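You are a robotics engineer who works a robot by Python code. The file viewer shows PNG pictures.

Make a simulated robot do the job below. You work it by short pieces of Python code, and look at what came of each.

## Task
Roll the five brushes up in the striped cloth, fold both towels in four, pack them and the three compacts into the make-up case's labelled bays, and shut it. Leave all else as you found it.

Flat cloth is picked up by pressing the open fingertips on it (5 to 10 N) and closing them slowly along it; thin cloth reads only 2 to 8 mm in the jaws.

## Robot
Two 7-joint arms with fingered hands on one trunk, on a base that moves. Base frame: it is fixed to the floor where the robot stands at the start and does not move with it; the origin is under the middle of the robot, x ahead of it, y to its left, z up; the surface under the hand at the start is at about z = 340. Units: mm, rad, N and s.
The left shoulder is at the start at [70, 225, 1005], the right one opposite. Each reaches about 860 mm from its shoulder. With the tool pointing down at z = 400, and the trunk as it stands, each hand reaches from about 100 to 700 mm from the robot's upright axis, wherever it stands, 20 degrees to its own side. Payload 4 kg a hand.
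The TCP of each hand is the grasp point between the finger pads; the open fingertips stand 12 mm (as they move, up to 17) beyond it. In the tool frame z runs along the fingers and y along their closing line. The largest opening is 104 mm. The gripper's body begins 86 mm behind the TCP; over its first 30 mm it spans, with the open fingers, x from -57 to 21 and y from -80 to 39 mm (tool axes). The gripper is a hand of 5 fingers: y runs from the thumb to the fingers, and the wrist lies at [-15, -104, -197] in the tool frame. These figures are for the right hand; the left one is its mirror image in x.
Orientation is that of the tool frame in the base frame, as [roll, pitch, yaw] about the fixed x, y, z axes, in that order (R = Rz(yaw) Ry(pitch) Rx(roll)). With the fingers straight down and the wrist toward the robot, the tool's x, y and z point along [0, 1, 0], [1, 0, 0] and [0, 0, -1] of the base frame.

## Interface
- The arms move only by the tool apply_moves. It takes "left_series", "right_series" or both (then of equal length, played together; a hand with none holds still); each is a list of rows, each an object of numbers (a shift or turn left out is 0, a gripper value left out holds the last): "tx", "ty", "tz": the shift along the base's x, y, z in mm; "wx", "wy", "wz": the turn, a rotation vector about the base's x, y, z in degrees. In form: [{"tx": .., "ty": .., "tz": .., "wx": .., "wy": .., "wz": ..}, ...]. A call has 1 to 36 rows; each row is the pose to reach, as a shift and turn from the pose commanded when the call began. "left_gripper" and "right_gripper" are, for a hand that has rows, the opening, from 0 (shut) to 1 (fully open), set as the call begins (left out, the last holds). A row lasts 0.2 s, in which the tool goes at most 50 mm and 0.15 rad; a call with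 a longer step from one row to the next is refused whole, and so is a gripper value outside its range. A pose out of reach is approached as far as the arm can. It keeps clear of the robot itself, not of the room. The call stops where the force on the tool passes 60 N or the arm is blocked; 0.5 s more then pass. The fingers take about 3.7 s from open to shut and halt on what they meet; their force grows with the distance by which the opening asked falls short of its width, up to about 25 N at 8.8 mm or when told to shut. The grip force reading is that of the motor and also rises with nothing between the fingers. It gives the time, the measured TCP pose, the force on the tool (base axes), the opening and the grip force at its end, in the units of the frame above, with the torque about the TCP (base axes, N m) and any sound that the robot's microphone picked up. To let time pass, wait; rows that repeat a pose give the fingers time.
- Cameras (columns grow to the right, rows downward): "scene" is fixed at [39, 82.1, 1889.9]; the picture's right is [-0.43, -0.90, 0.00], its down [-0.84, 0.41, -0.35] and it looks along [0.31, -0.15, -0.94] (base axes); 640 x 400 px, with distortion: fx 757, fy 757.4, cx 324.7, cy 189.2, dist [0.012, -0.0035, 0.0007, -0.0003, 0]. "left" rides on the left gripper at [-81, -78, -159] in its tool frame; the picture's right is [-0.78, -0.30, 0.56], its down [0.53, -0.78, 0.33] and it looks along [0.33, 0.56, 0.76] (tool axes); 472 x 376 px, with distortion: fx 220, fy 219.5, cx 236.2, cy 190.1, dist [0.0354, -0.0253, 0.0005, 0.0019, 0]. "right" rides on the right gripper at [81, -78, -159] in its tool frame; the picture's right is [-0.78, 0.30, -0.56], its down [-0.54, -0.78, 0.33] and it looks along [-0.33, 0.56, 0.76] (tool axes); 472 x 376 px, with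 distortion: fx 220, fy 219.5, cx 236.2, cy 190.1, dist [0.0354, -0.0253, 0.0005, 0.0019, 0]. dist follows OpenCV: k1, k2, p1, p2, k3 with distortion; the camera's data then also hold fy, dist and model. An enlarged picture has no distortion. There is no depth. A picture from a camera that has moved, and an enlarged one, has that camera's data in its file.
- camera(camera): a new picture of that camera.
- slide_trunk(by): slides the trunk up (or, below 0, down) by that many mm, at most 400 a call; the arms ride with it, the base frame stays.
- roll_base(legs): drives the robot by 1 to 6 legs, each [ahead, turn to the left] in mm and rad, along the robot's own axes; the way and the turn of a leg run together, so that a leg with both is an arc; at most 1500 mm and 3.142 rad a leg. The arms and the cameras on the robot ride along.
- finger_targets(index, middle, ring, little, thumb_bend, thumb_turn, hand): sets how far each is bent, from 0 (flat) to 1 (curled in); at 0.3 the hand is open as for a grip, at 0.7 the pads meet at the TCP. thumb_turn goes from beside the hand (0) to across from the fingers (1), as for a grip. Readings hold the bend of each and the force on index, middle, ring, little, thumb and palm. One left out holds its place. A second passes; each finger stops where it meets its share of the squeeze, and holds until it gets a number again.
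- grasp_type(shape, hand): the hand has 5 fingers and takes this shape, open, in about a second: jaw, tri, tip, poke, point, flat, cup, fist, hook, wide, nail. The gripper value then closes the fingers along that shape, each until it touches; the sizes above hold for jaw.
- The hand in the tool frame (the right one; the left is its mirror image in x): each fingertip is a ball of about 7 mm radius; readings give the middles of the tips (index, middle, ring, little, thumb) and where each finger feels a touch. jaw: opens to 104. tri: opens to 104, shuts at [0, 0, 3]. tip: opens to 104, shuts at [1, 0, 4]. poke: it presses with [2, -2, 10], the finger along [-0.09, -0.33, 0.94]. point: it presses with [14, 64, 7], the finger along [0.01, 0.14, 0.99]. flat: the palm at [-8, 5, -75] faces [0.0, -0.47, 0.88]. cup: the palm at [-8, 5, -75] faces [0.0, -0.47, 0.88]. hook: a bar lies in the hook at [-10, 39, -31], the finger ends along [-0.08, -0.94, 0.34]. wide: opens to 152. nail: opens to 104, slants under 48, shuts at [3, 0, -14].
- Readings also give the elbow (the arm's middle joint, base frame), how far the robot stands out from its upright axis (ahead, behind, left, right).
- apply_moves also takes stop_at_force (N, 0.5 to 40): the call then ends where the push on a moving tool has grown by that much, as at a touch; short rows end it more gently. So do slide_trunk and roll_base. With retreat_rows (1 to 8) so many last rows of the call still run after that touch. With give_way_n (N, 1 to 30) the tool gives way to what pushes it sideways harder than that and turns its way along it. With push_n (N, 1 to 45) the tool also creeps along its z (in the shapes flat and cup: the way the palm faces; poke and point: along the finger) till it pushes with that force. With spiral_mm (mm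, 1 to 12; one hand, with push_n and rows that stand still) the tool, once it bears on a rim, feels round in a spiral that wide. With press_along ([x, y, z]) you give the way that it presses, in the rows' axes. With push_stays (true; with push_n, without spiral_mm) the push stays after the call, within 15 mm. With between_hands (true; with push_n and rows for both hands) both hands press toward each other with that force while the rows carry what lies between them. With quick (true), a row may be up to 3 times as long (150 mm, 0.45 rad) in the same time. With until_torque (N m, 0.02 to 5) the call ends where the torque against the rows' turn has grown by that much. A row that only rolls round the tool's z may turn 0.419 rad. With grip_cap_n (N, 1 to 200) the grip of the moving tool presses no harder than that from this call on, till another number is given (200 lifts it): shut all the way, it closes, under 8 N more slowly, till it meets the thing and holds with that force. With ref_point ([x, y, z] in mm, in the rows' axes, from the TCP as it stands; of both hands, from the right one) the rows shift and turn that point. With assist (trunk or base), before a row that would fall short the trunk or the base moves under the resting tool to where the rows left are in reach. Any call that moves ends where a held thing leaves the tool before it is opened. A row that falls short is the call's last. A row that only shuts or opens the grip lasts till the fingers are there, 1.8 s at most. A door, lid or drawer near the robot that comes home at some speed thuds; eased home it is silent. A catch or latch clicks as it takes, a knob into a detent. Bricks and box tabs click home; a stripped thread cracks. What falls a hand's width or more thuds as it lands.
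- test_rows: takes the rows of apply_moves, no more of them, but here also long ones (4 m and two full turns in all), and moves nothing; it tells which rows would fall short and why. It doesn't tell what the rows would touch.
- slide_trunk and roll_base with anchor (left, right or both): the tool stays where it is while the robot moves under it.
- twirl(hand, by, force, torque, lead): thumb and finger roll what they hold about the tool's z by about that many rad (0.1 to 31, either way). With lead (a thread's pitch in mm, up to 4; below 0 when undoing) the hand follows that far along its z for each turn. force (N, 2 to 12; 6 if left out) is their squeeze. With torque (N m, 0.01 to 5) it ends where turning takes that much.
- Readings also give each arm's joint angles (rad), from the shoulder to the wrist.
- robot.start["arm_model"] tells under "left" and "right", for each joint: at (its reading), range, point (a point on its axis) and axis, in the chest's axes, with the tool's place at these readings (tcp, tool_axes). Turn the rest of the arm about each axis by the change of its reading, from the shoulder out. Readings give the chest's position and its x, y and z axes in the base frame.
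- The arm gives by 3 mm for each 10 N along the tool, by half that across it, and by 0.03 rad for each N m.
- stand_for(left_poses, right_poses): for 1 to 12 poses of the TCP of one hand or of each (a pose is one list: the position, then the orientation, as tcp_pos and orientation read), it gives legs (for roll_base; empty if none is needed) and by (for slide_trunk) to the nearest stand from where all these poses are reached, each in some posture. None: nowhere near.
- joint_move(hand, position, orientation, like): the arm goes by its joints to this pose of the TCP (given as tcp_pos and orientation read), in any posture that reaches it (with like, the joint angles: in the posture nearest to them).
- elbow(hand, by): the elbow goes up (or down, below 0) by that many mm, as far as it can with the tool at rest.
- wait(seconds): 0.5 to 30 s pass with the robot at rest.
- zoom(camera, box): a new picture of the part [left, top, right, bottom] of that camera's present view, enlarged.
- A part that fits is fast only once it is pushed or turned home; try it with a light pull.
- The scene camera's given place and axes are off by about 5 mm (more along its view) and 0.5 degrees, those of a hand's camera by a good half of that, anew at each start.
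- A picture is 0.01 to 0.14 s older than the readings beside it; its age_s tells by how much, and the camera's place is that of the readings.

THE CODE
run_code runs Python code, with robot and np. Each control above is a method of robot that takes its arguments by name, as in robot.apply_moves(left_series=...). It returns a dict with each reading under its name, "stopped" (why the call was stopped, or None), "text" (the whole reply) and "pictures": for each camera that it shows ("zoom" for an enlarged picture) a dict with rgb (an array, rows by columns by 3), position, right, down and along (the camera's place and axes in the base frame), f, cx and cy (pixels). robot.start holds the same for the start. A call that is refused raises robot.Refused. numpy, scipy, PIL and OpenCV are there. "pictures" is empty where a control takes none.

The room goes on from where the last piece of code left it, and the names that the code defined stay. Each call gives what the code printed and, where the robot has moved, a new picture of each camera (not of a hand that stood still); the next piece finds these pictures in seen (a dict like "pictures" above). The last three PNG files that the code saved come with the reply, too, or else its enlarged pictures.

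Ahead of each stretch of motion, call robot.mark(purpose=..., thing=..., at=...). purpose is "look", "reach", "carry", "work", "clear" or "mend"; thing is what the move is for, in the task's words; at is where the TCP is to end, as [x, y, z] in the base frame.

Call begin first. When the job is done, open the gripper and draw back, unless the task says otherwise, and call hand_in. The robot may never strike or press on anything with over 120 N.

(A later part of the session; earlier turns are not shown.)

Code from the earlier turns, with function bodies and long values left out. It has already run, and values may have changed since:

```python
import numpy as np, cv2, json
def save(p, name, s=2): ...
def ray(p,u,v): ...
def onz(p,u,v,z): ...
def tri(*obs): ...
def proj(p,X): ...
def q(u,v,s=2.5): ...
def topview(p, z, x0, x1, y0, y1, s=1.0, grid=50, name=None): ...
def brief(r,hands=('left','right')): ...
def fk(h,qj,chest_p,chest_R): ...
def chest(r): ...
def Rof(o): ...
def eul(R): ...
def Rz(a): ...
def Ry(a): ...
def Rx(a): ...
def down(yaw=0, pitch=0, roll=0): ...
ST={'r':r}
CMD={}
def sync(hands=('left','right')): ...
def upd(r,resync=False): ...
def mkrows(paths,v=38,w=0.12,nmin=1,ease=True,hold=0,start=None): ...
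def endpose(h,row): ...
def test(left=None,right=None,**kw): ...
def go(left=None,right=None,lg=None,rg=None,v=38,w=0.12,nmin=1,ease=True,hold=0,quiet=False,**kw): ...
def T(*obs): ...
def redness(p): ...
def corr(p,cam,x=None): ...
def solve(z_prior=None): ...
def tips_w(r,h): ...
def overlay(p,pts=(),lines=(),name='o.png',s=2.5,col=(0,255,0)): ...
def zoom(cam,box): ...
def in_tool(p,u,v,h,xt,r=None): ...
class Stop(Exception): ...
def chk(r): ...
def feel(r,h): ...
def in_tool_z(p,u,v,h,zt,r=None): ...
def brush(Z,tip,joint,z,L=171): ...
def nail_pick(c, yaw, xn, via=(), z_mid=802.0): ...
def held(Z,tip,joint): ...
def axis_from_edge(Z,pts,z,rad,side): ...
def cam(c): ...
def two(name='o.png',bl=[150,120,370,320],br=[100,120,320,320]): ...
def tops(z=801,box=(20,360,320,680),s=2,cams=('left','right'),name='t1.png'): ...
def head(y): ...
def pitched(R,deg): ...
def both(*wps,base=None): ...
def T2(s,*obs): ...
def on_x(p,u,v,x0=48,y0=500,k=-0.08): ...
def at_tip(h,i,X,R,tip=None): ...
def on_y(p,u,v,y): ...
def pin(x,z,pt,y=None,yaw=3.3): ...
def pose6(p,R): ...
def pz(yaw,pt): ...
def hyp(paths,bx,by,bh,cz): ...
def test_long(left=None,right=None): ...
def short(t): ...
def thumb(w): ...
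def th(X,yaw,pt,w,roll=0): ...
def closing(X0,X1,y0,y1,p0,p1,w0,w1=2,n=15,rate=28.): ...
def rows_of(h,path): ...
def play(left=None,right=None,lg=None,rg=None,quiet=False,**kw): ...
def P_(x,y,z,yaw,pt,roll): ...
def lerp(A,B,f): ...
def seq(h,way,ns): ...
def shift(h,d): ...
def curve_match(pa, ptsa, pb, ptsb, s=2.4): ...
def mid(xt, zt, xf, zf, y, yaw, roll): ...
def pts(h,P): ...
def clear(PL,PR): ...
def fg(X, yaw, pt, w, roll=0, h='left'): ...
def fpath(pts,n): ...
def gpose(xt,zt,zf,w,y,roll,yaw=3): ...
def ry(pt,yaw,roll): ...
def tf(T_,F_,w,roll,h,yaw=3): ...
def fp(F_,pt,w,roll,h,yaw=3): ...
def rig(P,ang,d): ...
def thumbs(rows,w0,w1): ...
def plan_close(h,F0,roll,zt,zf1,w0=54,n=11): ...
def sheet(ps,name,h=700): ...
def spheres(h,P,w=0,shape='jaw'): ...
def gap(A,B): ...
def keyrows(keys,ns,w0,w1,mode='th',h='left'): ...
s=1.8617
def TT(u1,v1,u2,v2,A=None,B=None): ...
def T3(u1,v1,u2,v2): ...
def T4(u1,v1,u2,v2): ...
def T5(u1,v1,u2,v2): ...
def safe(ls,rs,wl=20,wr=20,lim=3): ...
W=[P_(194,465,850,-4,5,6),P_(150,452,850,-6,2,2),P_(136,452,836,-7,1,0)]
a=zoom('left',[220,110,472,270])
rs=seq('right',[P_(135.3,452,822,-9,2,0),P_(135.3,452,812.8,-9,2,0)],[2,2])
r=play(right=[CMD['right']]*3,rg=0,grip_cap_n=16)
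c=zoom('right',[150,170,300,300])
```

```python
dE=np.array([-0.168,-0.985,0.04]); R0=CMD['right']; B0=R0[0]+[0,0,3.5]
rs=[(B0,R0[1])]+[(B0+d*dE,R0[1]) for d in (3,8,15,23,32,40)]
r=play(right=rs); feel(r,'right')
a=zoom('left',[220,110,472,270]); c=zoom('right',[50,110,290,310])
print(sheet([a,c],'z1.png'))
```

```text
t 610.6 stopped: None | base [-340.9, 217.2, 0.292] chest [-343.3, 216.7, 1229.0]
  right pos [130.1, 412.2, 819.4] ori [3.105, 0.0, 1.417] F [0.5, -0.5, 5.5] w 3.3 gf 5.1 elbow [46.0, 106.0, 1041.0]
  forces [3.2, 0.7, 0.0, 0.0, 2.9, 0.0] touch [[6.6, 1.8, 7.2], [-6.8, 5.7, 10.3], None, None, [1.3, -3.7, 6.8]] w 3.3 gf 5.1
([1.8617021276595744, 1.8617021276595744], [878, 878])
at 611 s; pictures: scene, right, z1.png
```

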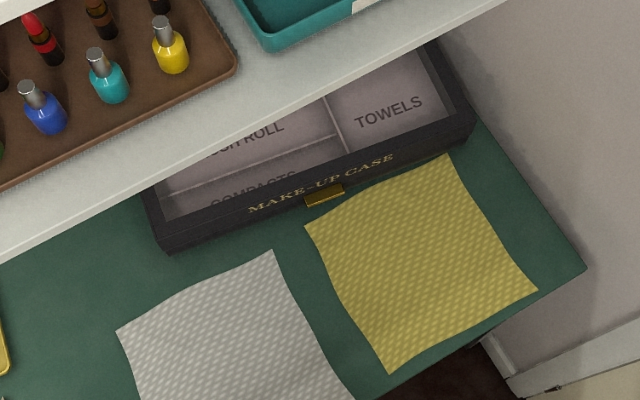

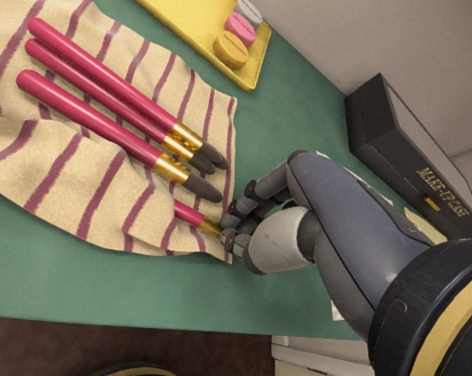

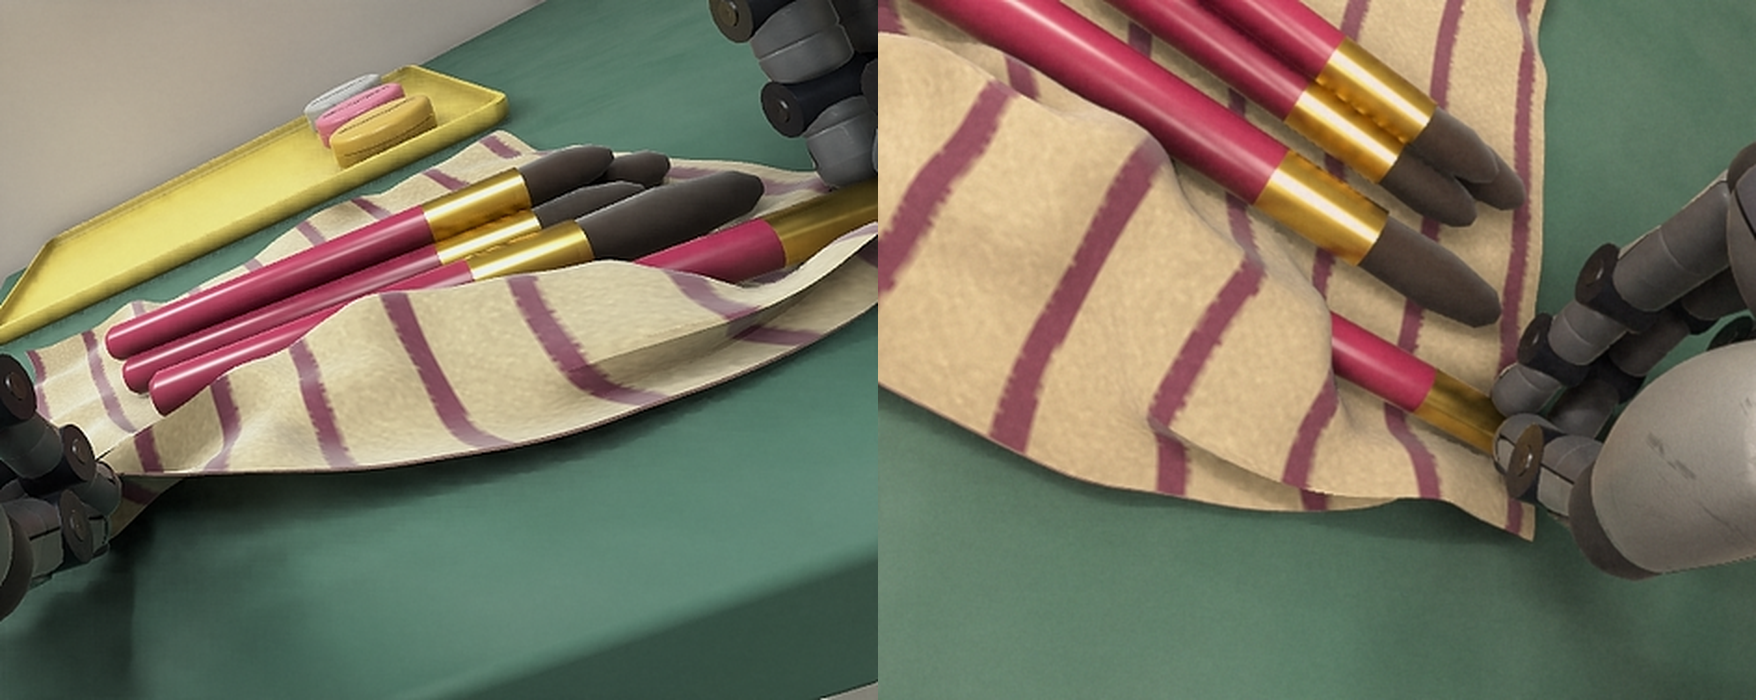

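```python
R0=CMD['right']; dE=np.array([-0.168,-0.985,-0.085])
rs=[(R0[0]+d*dE,R0[1]) for d in (5,13,22,31,40,47)]
r=play(right=rs); feel(r,'right')
a=zoom('left',[220,110,472,270]); c=zoom('right',[50,110,290,310])
print(sheet([a,c],'z1.png'))
```

```text
t 615.0 stopped: stopped in row 6 (right hand): the held thing left the tool; the commanded pose is now the measured one | base [-340.9, 217.2, 0.292] chest [-342.9, 216.9, 1229.0]
  right pos [121.6, 365.6, 813.4] ori [3.108, 0.002, 1.417] F [0.0, -0.5, 0.5] w 0.0 gf 10.7 elbow [50.0, 61.0, 1031.0]
  forces [0.0, 0.1, 0.1, 0.0, 0.0, 0.0] touch None w 0.0 gf 10.7
([1.8617021276595744, 1.8617021276595744], [878, 878])
at 615 s; pictures: scene, right, z1.png
```

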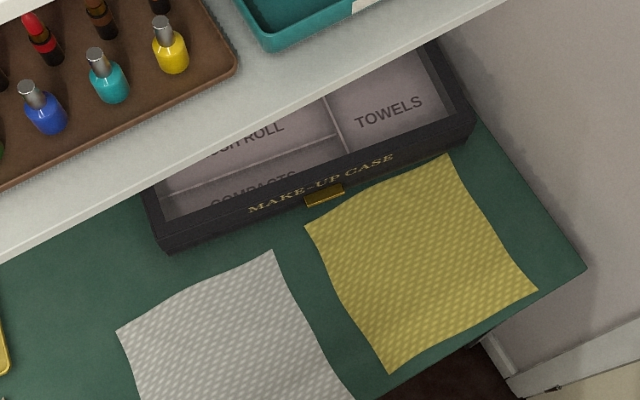

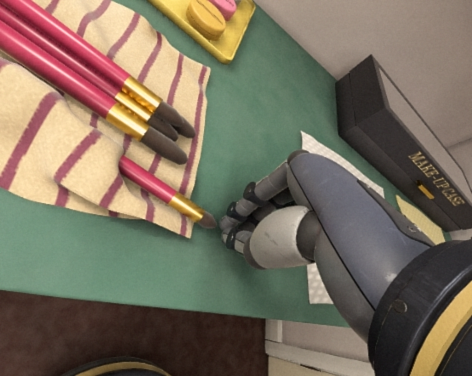

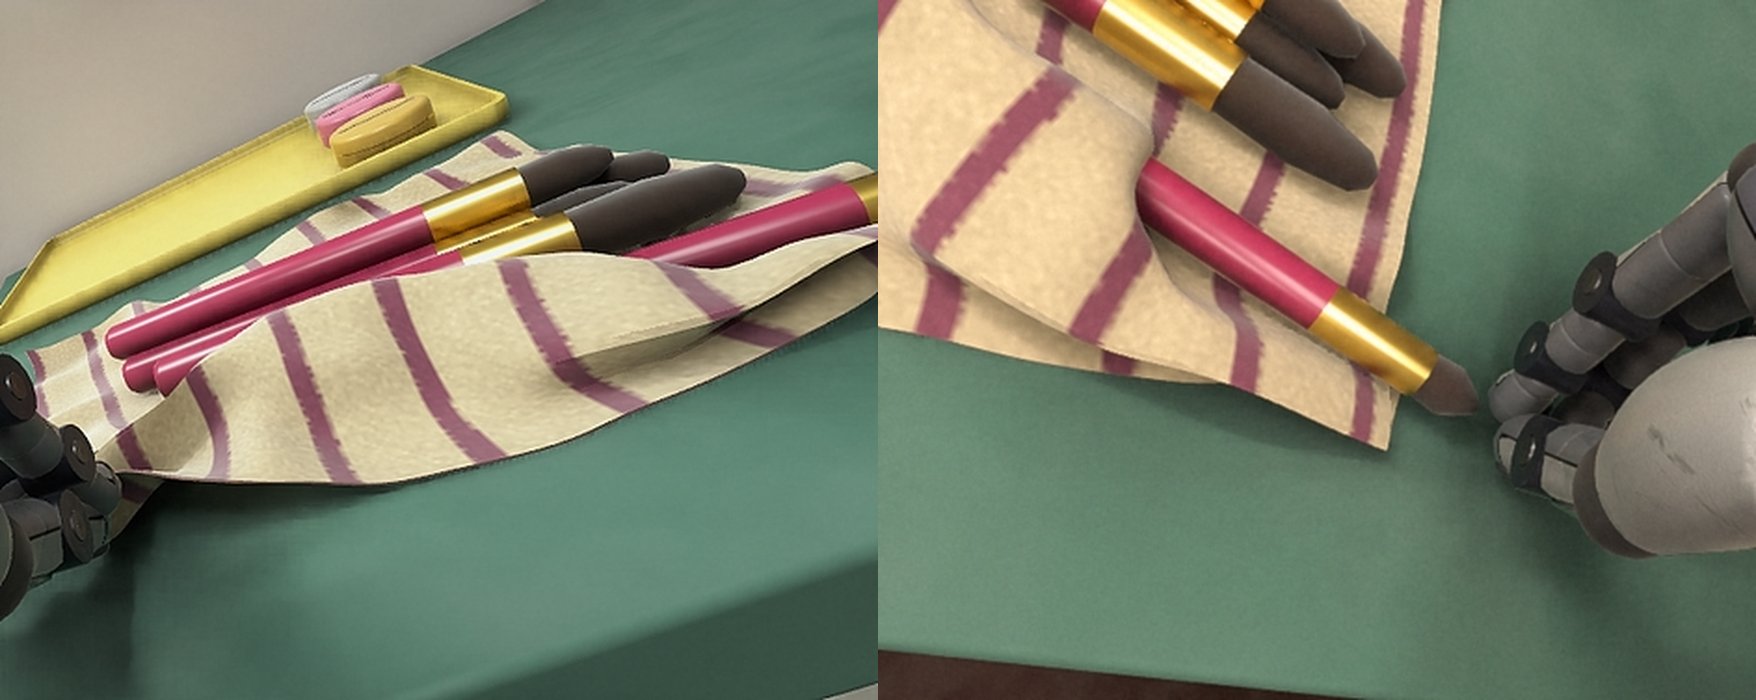

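```python
print(T3(862,200,1322,310))
for z in (807,809,811): print([onz(c,*q(u-878,v,s),z).round(1) for u,v in ((1145,190),(1322,310),(1425,375),(1476,403))])
print(onz(c,*q(1388-878,450,s),804).round(1),onz(c,*q(1395-878,300,s),802).round(1))
```

```text
(array([127.5, 423.5, 809.8]), [0.7, 0.7])
[array([138.6, 466.3, 807. ]), array([129.2, 423.5, 807. ]), array([124.2, 395.5, 807. ]), array([122.6, 380.8, 807. ])]
[array([137.5, 466.2, 809. ]), array([128.3, 423.9, 809. ]), array([123.3, 396.3, 809. ]), array([121.7, 381.8, 809. ])]
[array([136.4, 466.1, 811. ]), array([127.3, 424.3, 811. ]), array([122.4, 397.1, 811. ]), array([120.8, 382.8, 811. ])]
[105.2 398.3 804. ] [142.  406.4 802. ]
at 615 s; pictures: none, as the robot has not moved
```

```python
sync(['right'])
rs=seq('right',[P_(121,368,828,-10,2,0),P_(123.6,399,830,-11,2,0),P_(123.6,400,812.8,-11,2,0)],[2,2,3])
robot.mark(purpose='mend',thing='brush',at=[124,400,813])
r=play(right=rs,rg=21/104); print(tips_w(r,'right'))
r=play(right=[CMD['right']]*4,rg=0,grip_cap_n=16); feel(r,'right')
c=zoom('right',[150,170,300,300]); save(c,'z1.png',1.6)
```

```text
t 617.1 stopped: None | base [-340.9, 217.2, 0.292] chest [-343.1, 217.0, 1229.0]
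  right pos [123.6, 400.3, 813.3] ori [3.108, -0.005, 1.379] F [-0.5, -0.5, 2.6] w 20.9 gf 0.1 elbow [40.0, 97.0, 1029.0]
[[143.4 403.1 810.6]
 [138.  386.2 809.9]
 [135.7 370.2 813.8]
 [134.4 354.4 825.1]
 [106.3 403.9 808.7]]
t 618.9 stopped: None | base [-340.9, 217.2, 0.292] chest [-343.7, 216.5, 1229.0]
  right pos [123.8, 400.0, 815.6] ori [3.105, -0.007, 1.377] F [-0.3, -3.3, 6.9] w 4.4 gf 5.1 elbow [40.0, 97.0, 1030.0]
  forces [4.3, 1.4, 0.0, 0.0, 6.4, 0.0] touch [[5.6, 4.8, 7.0], [-8.7, 3.7, 6.1], None, None, [0.2, -4.9, 6.1]] w 4.4 gf 5.1
at 619 s; pictures: scene, right, z1.png
```

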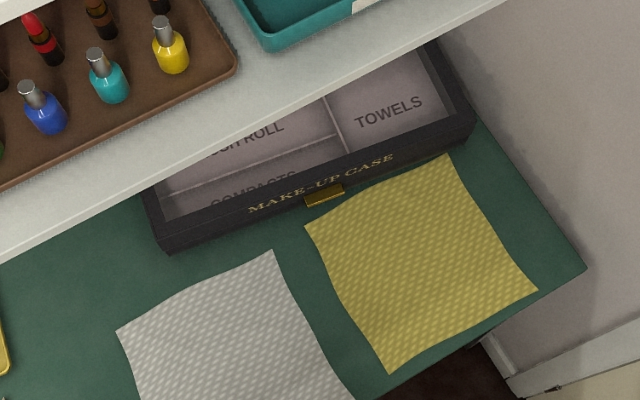

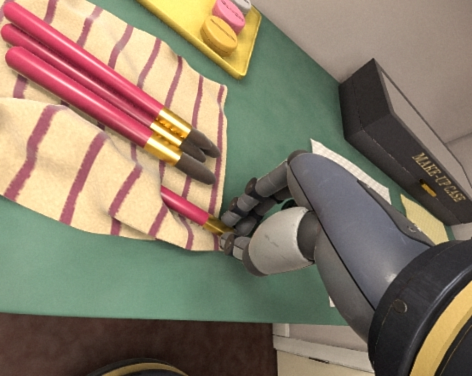

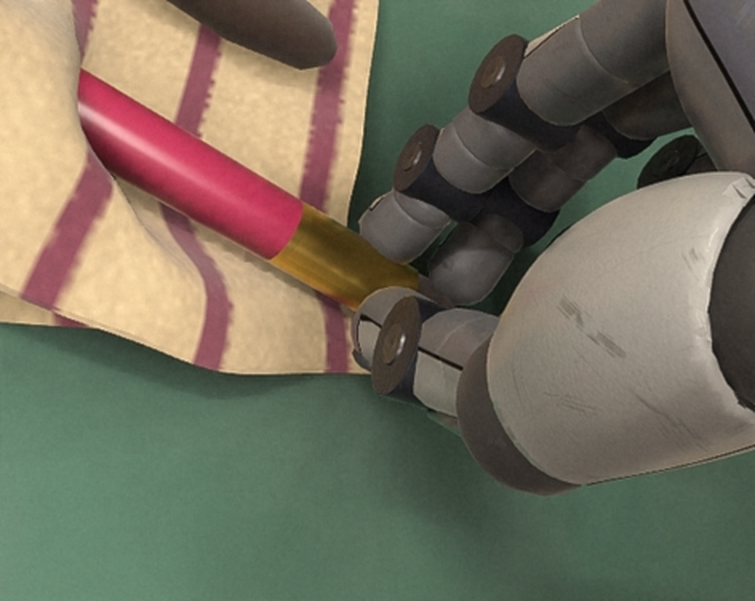

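```python
R0=CMD['right']; dE=np.array([-0.15,-0.989,0])
rs=[(R0[0]+d*dE,R0[1]) for d in (4,11,20,30,40,50,60,69,76)]
r=play(right=rs,push_n=6); feel(r,'right')
a=zoom('left',[220,110,472,270]); c=zoom('right',[20,80,290,310])
print(sheet([a,c],'z1.png'))
```

```text
t 623.7 stopped: stopped in row 8 (right hand): the held thing left the tool; the commanded pose is now the measured one | base [-340.9, 217.2, 0.292] chest [-343.3, 217.8, 1229.0]
  right pos [114.9, 347.9, 812.7] ori [3.108, 0.002, 1.379] F [-0.1, -4.1, 2.9] w 0.0 gf 10.7 elbow [44.0, 46.0, 1021.0]
  forces [0.1, 0.0, 0.1, 0.0, 1.9, 0.1] touch [None, None, None, None, [1.8, -5.8, 8.1]] w 0.0 gf 10.7
([1.8617021276595744, 1.8617021276595744], [878, 878])
at 624 s; pictures: scene, right, z1.png
```

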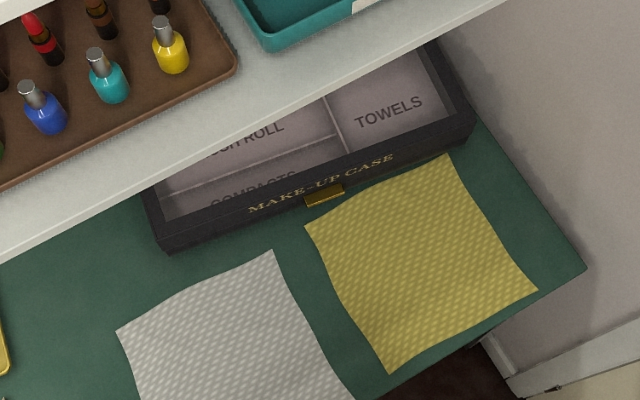

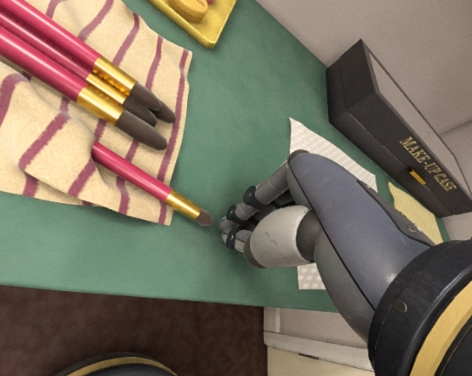

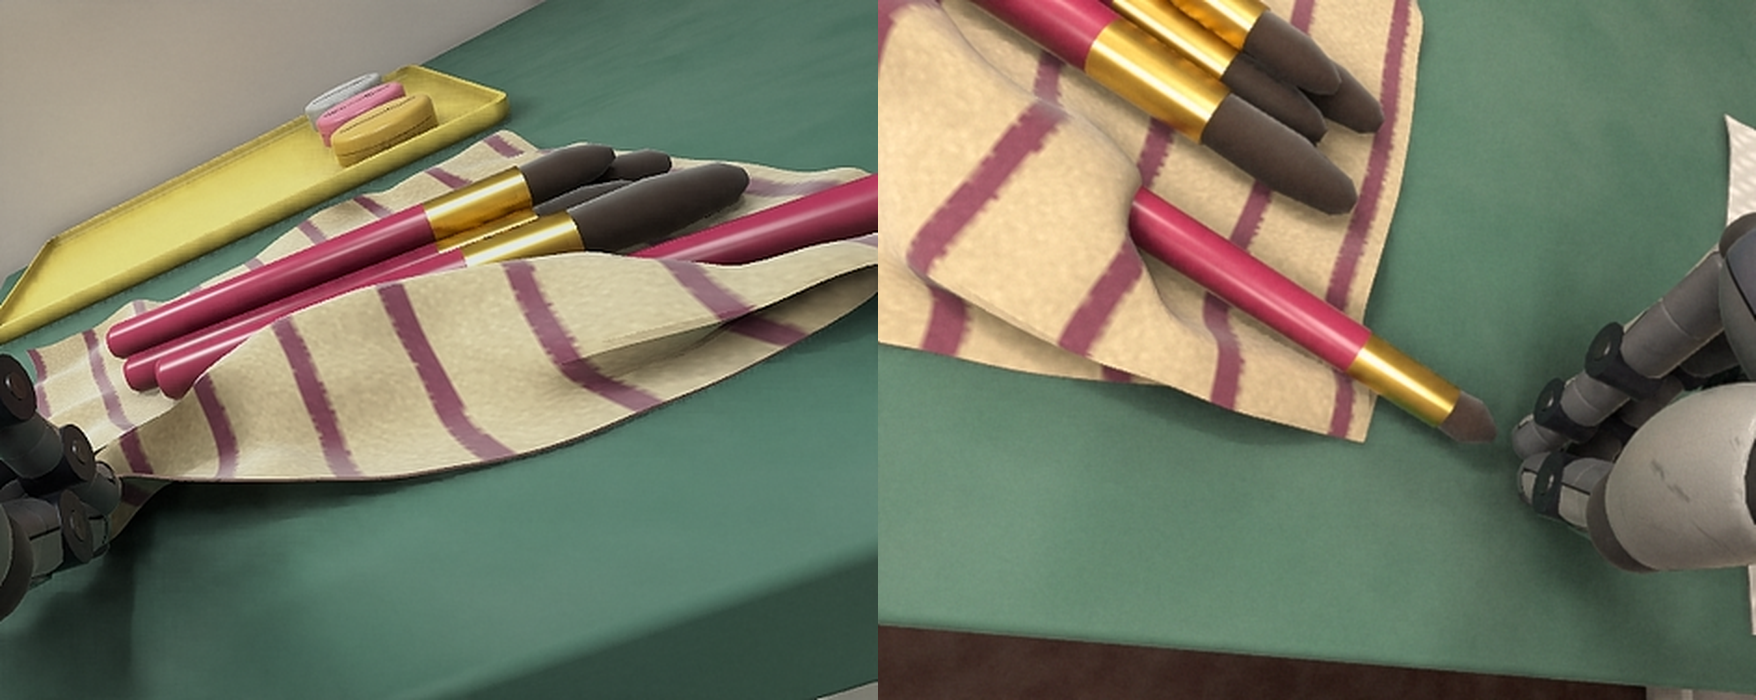

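```python
print([onz(c,*q(u-878,v,s),808).round(1) for u,v in ((1135,215),(1360,350),(1452,410),(1492,432))])
sync(['right'])
rs=seq('right',[P_(116,355,832,-10,0,0),P_(120,388,840,-11,0,0)],[2,2])
r=play(right=rs,quiet=True)
upd(robot.grasp_type(shape='nail',hand='right'),True)
r=play(right=[CMD['right']],rg=24/104)
r=play(right=[CMD['right']],quiet=True)
print(r['right_width'],r['right_fingertips'],tips_w(r,'right'))
c=zoom('right',[130,150,320,320]); save(c,'z1.png',1.8)
```

```text
[array([136.9, 465.5, 808. ]), array([126., 408., 808.]), array([119.4, 379.8, 808. ]), array([117.4, 366.7, 808. ])]
t 631.0 stopped: None | base [-340.9, 217.2, 0.292] chest [-343.1, 217.0, 1229.0]
  right pos [119.9, 388.0, 839.7] ori [3.14, -0.002, 1.382] F [-0.1, -2.5, 1.2] w 24.2 gf 0.1 elbow [45.0, 84.0, 1031.0]
24.2 [[2.1, 19.1, -14.6], [-9.4, -3.7, -47.3], [-25.2, -6.8, -55.1], [-36.9, -7.5, -62.2], [2.7, -19.7, -15.0]] [[139.  386.5 854.3]
 [114.4 379.4 887. ]
 [108.4 364.4 894.7]
 [105.5 353.1 901.8]
 [101.  394.3 854.7]]
at 632 s; pictures: scene, right, z1.png
```

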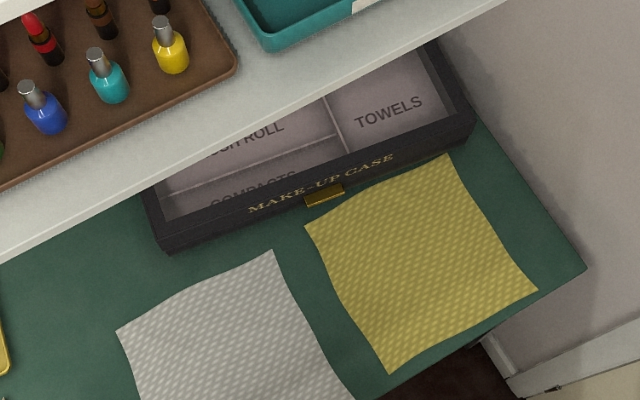

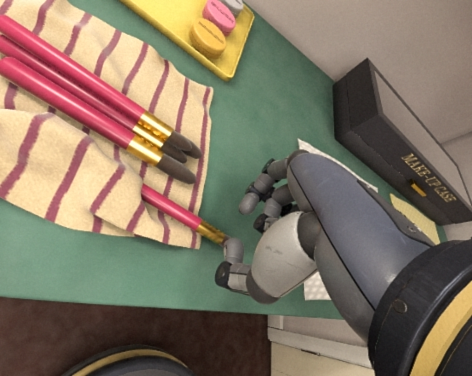

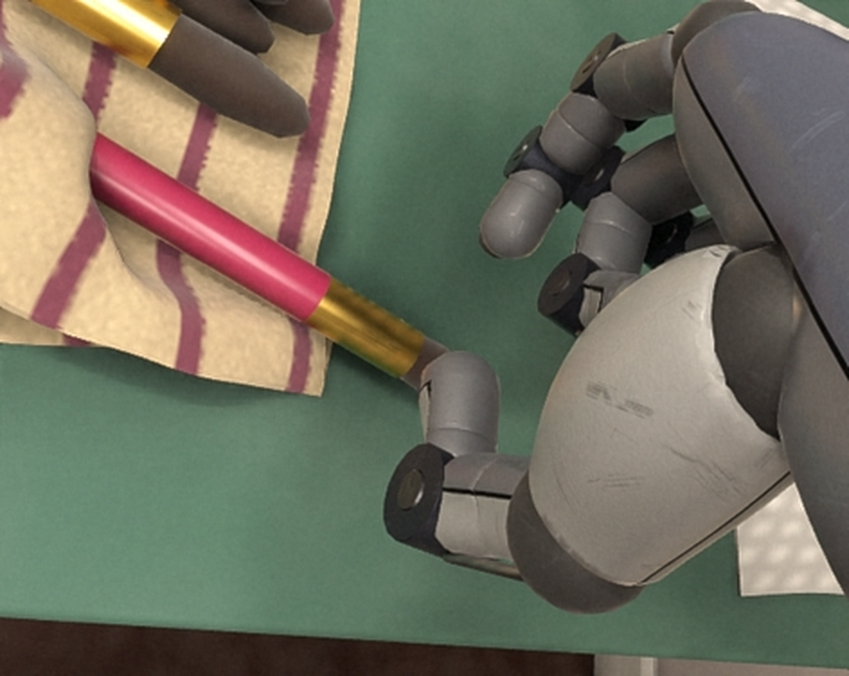

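```python
rs=seq('right',[P_(120.3,384.5,806,-11,0,0),P_(120.3,384.5,796,-11,0,0)],[2,2])
r=play(right=rs,quiet=True); print(r['right_contact_force'])
r=play(right=[CMD['right']]*3,push_n=4.5)
r=play(right=[CMD['right']]*4,rg=0,grip_cap_n=10,push_n=4); feel(r,'right'); print(tips_w(r,'right')[[0,4]])
c=zoom('right',[150,150,320,310]); save(c,'z1.png',1.6)
```

```text
[0.6, -2.5, 2.0]
t 636.1 stopped: None | base [-340.9, 217.2, 0.292] chest [-343.1, 217.0, 1229.2]
  right pos [120.9, 384.1, 794.4] ori [3.14, 0.0, 1.374] F [-1.3, -2.5, 2.6] w 24.2 gf 0.2 elbow [35.0, 81.0, 1018.0]
t 638.2 stopped: None | base [-340.9, 217.2, 0.292] chest [-343.1, 217.0, 1229.2]
  right pos [121.0, 384.3, 793.4] ori [3.14, 0.0, 1.374] F [-1.9, -2.0, 3.1] w 6.2 gf 10.0 elbow [35.0, 81.0, 1018.0]
  forces [8.7, 0.0, 0.0, 0.1, 8.6, 0.0] touch [[3.7, 5.1, -13.1], None, None, None, [3.0, -8.3, -14.4]] w 6.2 gf 10.0
[[130.  386.2 807. ]
 [108.8 389.2 808.5]]
at 638 s; pictures: scene, right, z1.png
```

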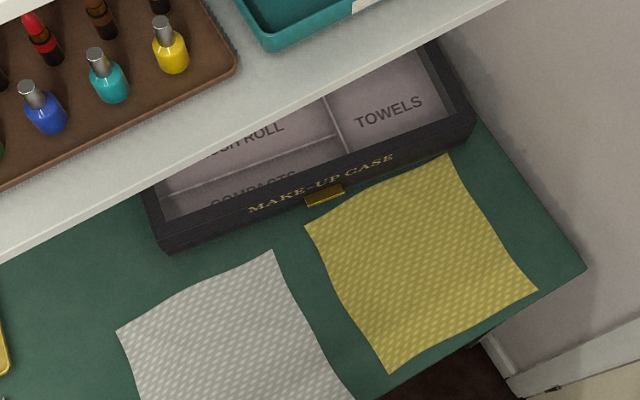

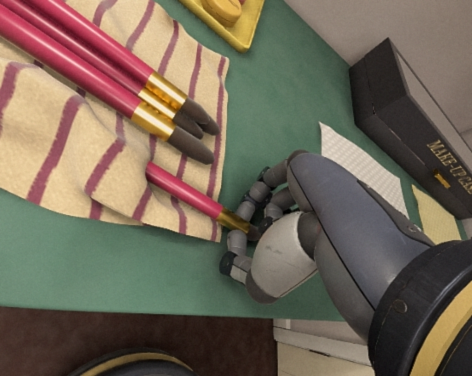

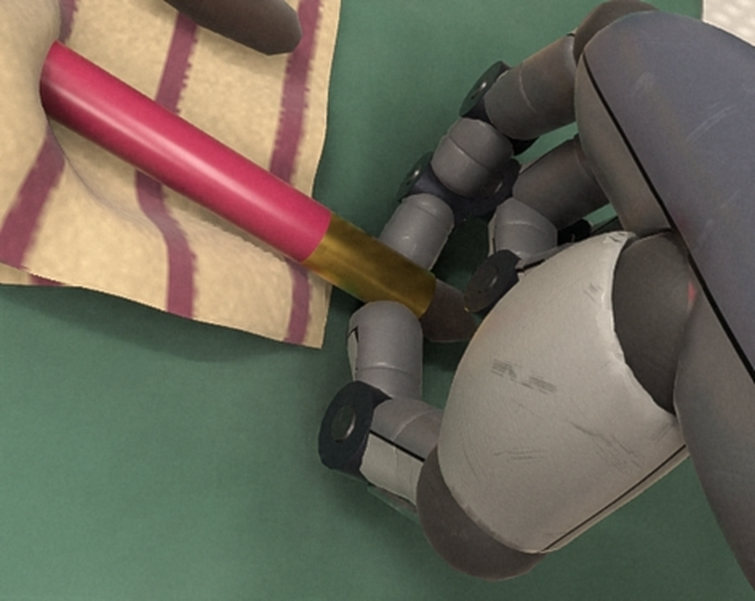

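```python
R0=CMD['right']; dE=np.array([-0.15,-0.989,0]); B0=R0[0]+[0,0,5]
rs=[(B0,R0[1])]+[(B0+d*dE,R0[1]) for d in (5,14,26,39,52,63,70)]
r=play(right=rs); feel(r,'right')
c=zoom('right',[0,40,300,310]); save(c,'z1.png',2)
```

```text
t 641.1 stopped: None | base [-340.9, 217.2, 0.292] chest [-343.0, 216.8, 1228.7]
  right pos [110.1, 315.1, 797.8] ori [3.14, 0.0, 1.374] F [0.4, -0.8, 1.4] w 5.7 gf 10.3 elbow [40.0, 13.0, 1015.0]
  forces [8.9, 0.0, 0.1, 0.0, 9.0, 0.1] touch [[3.0, 4.2, -14.0], None, None, None, [1.8, -7.9, -14.6]] w 5.7 gf 10.3
at 641 s; pictures: scene, right, z1.png
```

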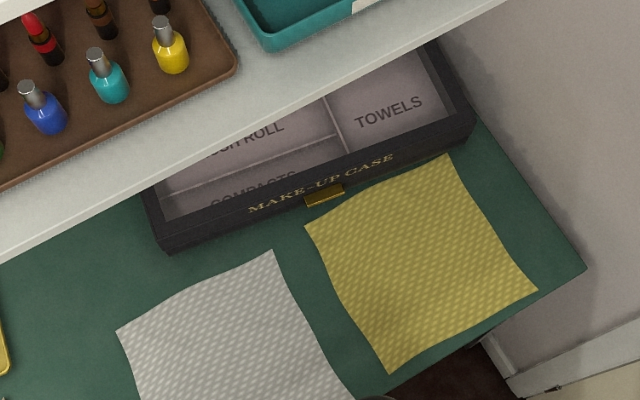

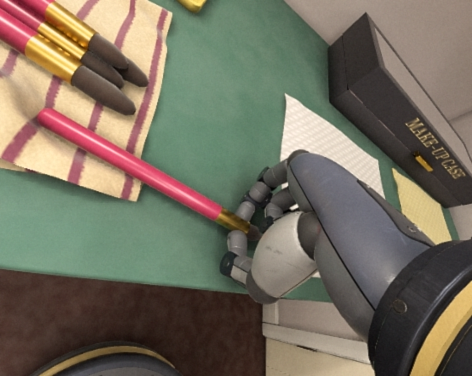

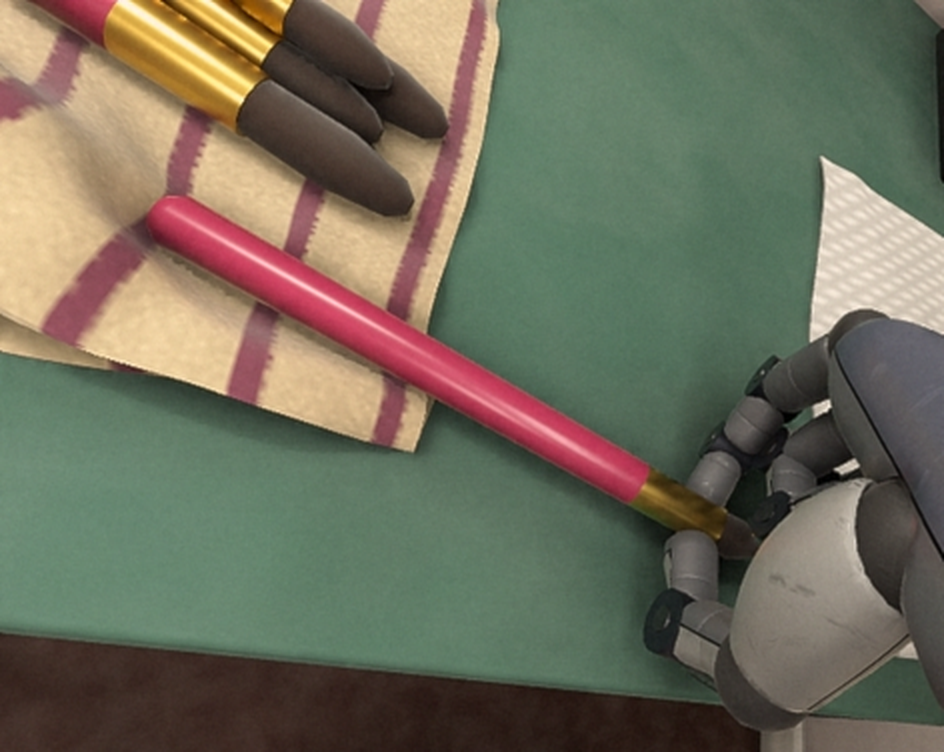

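```python
R0=CMD['right']
W=[P_(112,316,812,-11,0,2),P_(125,335,840,-10,0,4)]
rs=seq('right',W,[2,3])
robot.mark(purpose='mend',thing='brush',at=[182,460,812])
r=play(right=rs,rg=0,grip_cap_n=18); feel(r,'right')
a=zoom('left',[220,80,472,270]); c=zoom('right',[0,40,300,310])
print(sheet([a,c],'z1.png'))
```

```text
t 642.7 stopped: None | base [-340.9, 217.2, 0.292] chest [-343.0, 217.2, 1228.7]
  right pos [124.9, 335.4, 839.8] ori [3.14, -0.072, 1.396] F [-1.6, -3.7, 0.6] w 4.6 gf 17.5 elbow [50.0, 16.0, 1028.0]
  forces [15.8, 0.0, 0.0, 0.0, 15.8, 0.0] touch [[4.1, 4.0, -14.2], None, None, None, [3.5, -8.4, -13.5]] w 4.6 gf 17.5
([1.8617021276595744, 1.8617021276595744], [878, 878])
at 643 s; pictures: scene, right, z1.png
```

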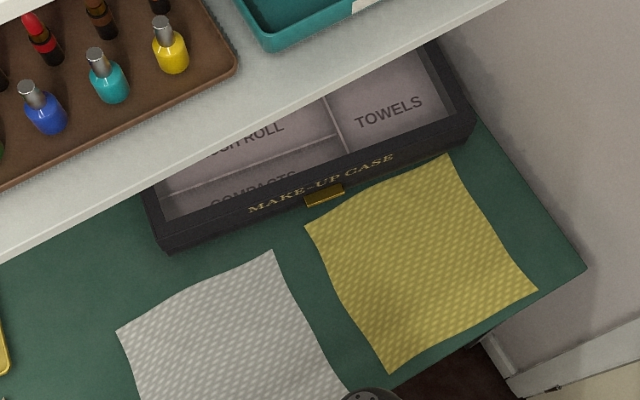

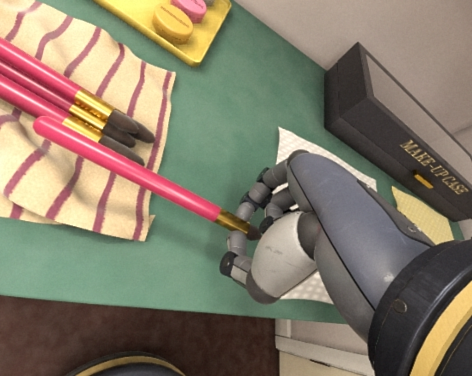

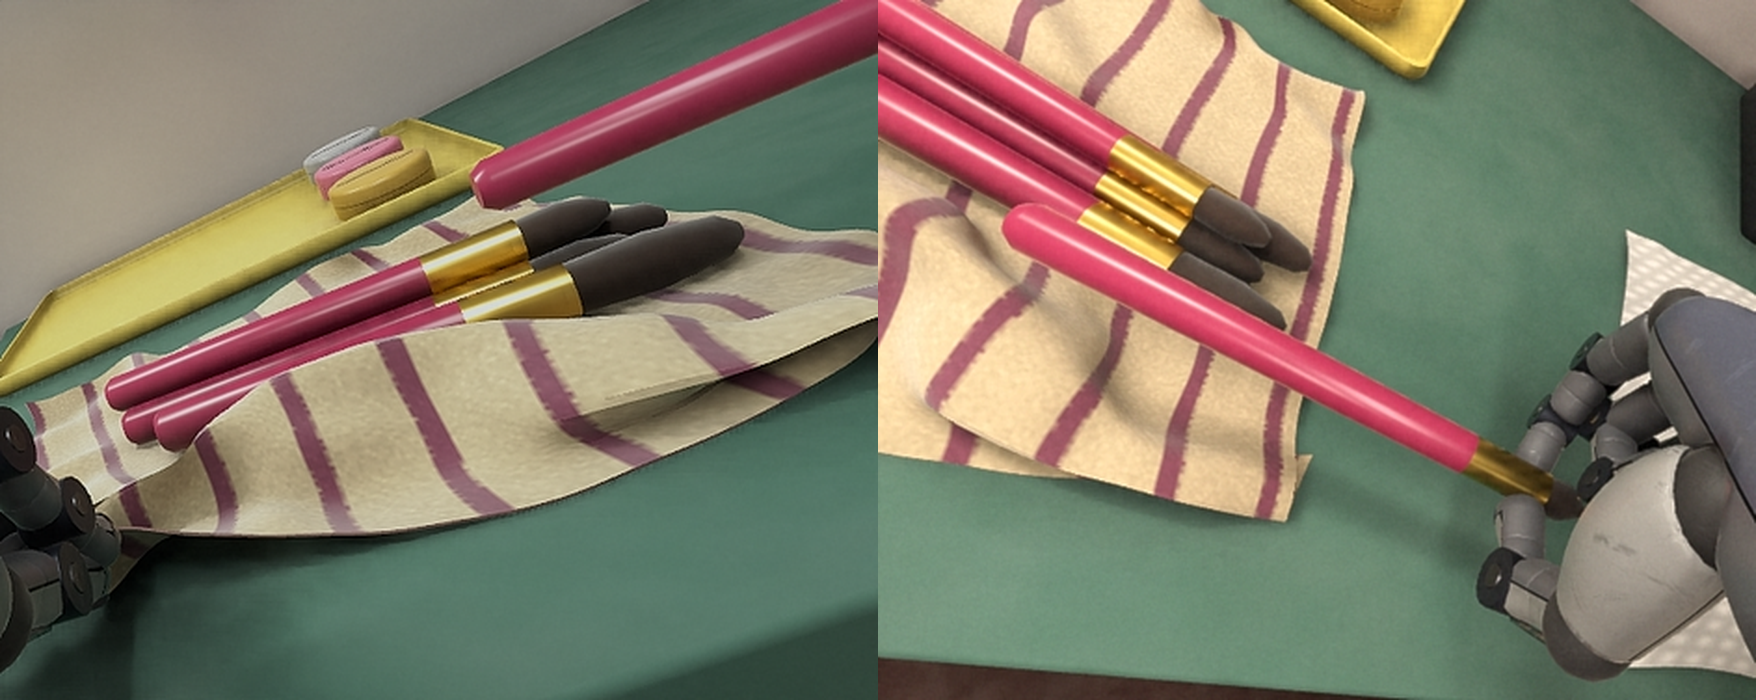

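```python
for nm,v in {'E end':(478,187,1010,225),'B jun':(463,312,1082,213),'B fer end':(578,290,1175,258),'D jun':(438,292,1100,183),'C jun':(428,277,1117,152),'C fer end':(522,240,1200,203)}.items(): print(nm,T3(*v))
print(tips_w(ST['r'],'right')[[0,4]].mean(0))
print('B end',[onz(a,*q(162,432,s),z).round(1) for z in (809,811,813)],'D end',onz(a,*q(127,427,s),811).round(1),'C end',onz(a,*q(110,393,s),824).round(1))
```

```text
E end (array([140.3, 483.7, 855.1]), [0.3, 0.3])
B jun (array([176.8, 489.6, 812.5]), [1.0, 1.0])
B fer end (array([177.3, 461.1, 806. ]), [3.0, 3.0])
D jun (array([188.8, 490.6, 816.1]), [0.3, 0.3])
C jun (array([200.7, 490.4, 818.4]), [0.7, 0.7])
C fer end (array([196.1, 462.7, 818.5]), [0.4, 0.4])
[122.9 337.8 854.4]
B end [array([188.7, 588.9, 809. ]), array([183.8, 587.9, 811. ]), array([179., 587., 813.])] D end [201.6 602.3 811. ] C end [207.2 603.3 824. ]
at 643 s; pictures: none, as the robot has not moved
```

```python
off=np.array([2.7,-2,-14.4])
def nailP(X,yaw,pt,ro): R=down(yaw,pt,ro); return (np.array(X,float)-R@off,R)
W=[nailP([165,440,858],-10,10,3),nailP([177.5,457,846],-10,15,2),nailP([177.5,457,831],-10,15,1.2)]
rs=seq('right',W,[3,2,3]); print(safe(None,rs,0,10))
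r=play(right=rs); feel(r,'right')
a=zoom('left',[220,110,472,270]); c=zoom('right',[30,80,310,310])
print(sheet([a,c],'z1.png'))
```

```text
42
t 644.7 stopped: None | base [-340.9, 217.2, 0.292] chest [-343.1, 217.3, 1228.3]
  right pos [182.6, 454.0, 817.0] ori [2.883, -0.022, 1.399] F [-0.4, 0.0, 2.4] w 4.6 gf 17.7 elbow [25.0, 157.0, 1043.0]
  forces [15.8, 0.0, 0.0, 0.1, 15.8, 0.1] touch [[3.8, 4.1, -13.6], None, None, None, [2.4, -8.6, -13.5]] w 4.6 gf 17.7
([1.8617021276595744, 1.8617021276595744], [878, 878])
at 645 s; pictures: scene, right, z1.png
```

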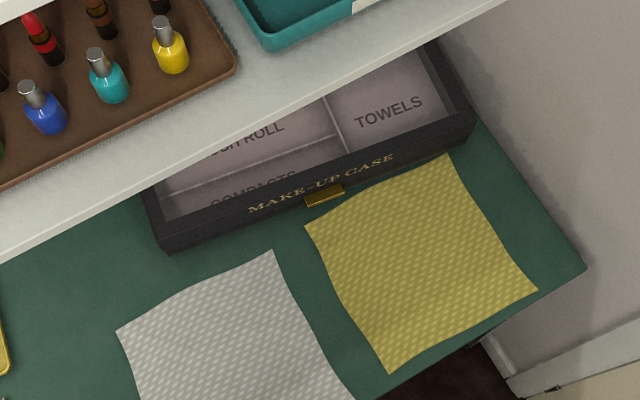

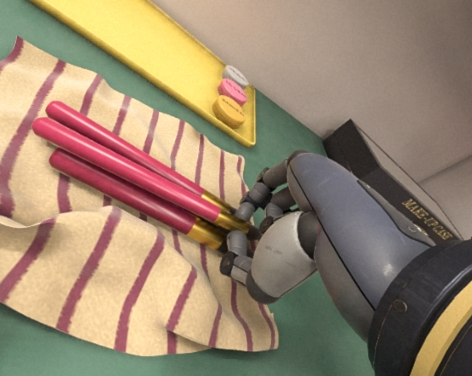

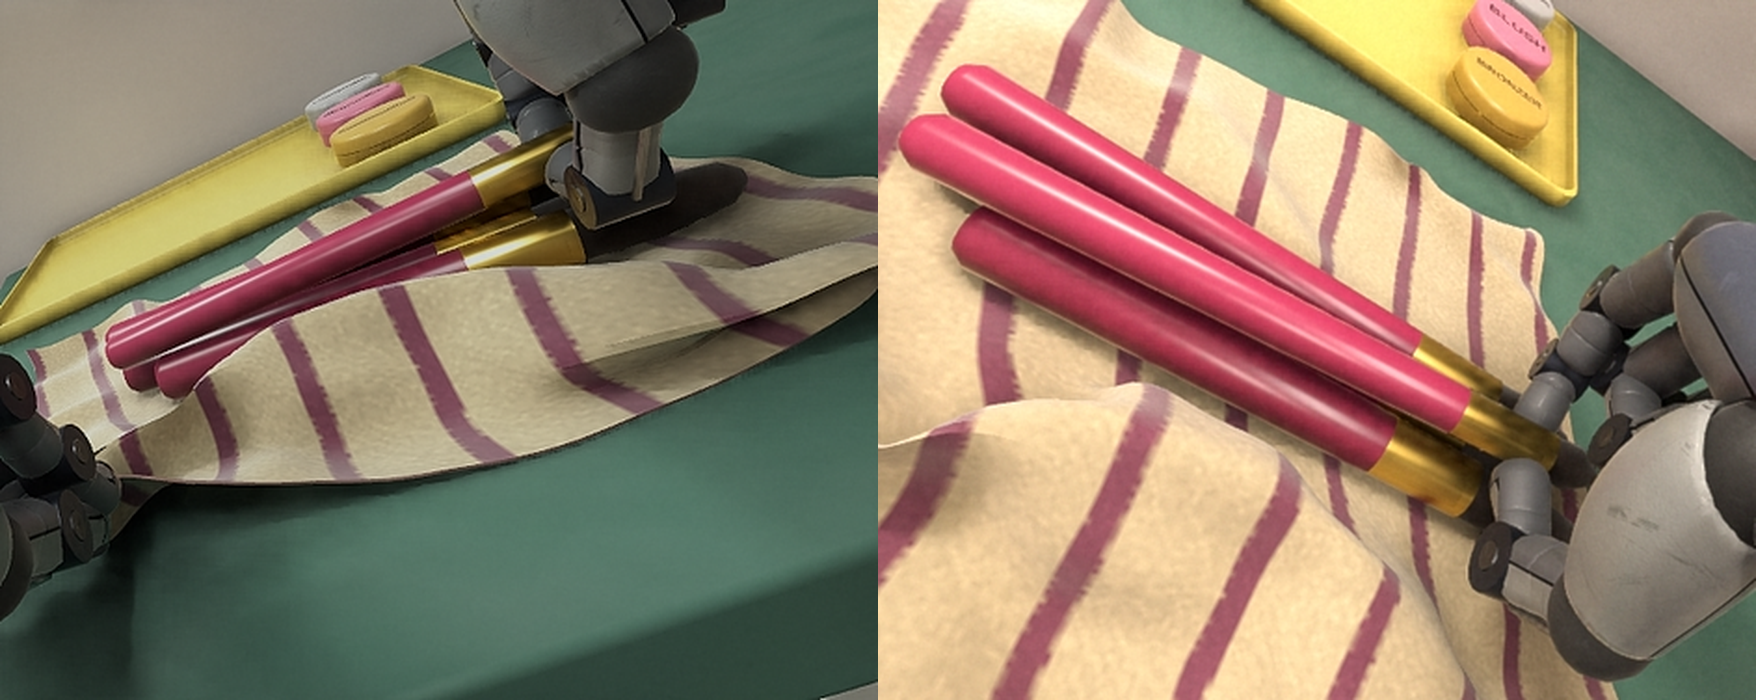

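```python
R0=CMD['right']
r=play(right=[(R0[0]+[0,0,-1.5],R0[1])]*3,rg=19/104,quiet=True)
W=[(R0[0]+[-2,-2,22],R0[1]),P_(135,425,862,0,22,6),P_(100,415,862,8,30,10)]
rs=seq('right',W,[2,3,2]); print(safe(None,rs,0,30))
robot.mark(purpose='reach',thing='striped cloth',at=[110,430,830])
r=play(right=rs,quiet=True)
upd(robot.grasp_type(shape='jaw',hand='right'),True)
a=zoom('left',[220,100,472,290]); c=zoom('right',[0,110,330,340])
print(sheet([a,c],'z1.png'))
tops(804,(40,340,370,680),2.5)
```

```text
48
([1.8617021276595744, 1.8617021276595744], [878, 878])
at 652 s; pictures: scene, right, z1.png, t1.png
```

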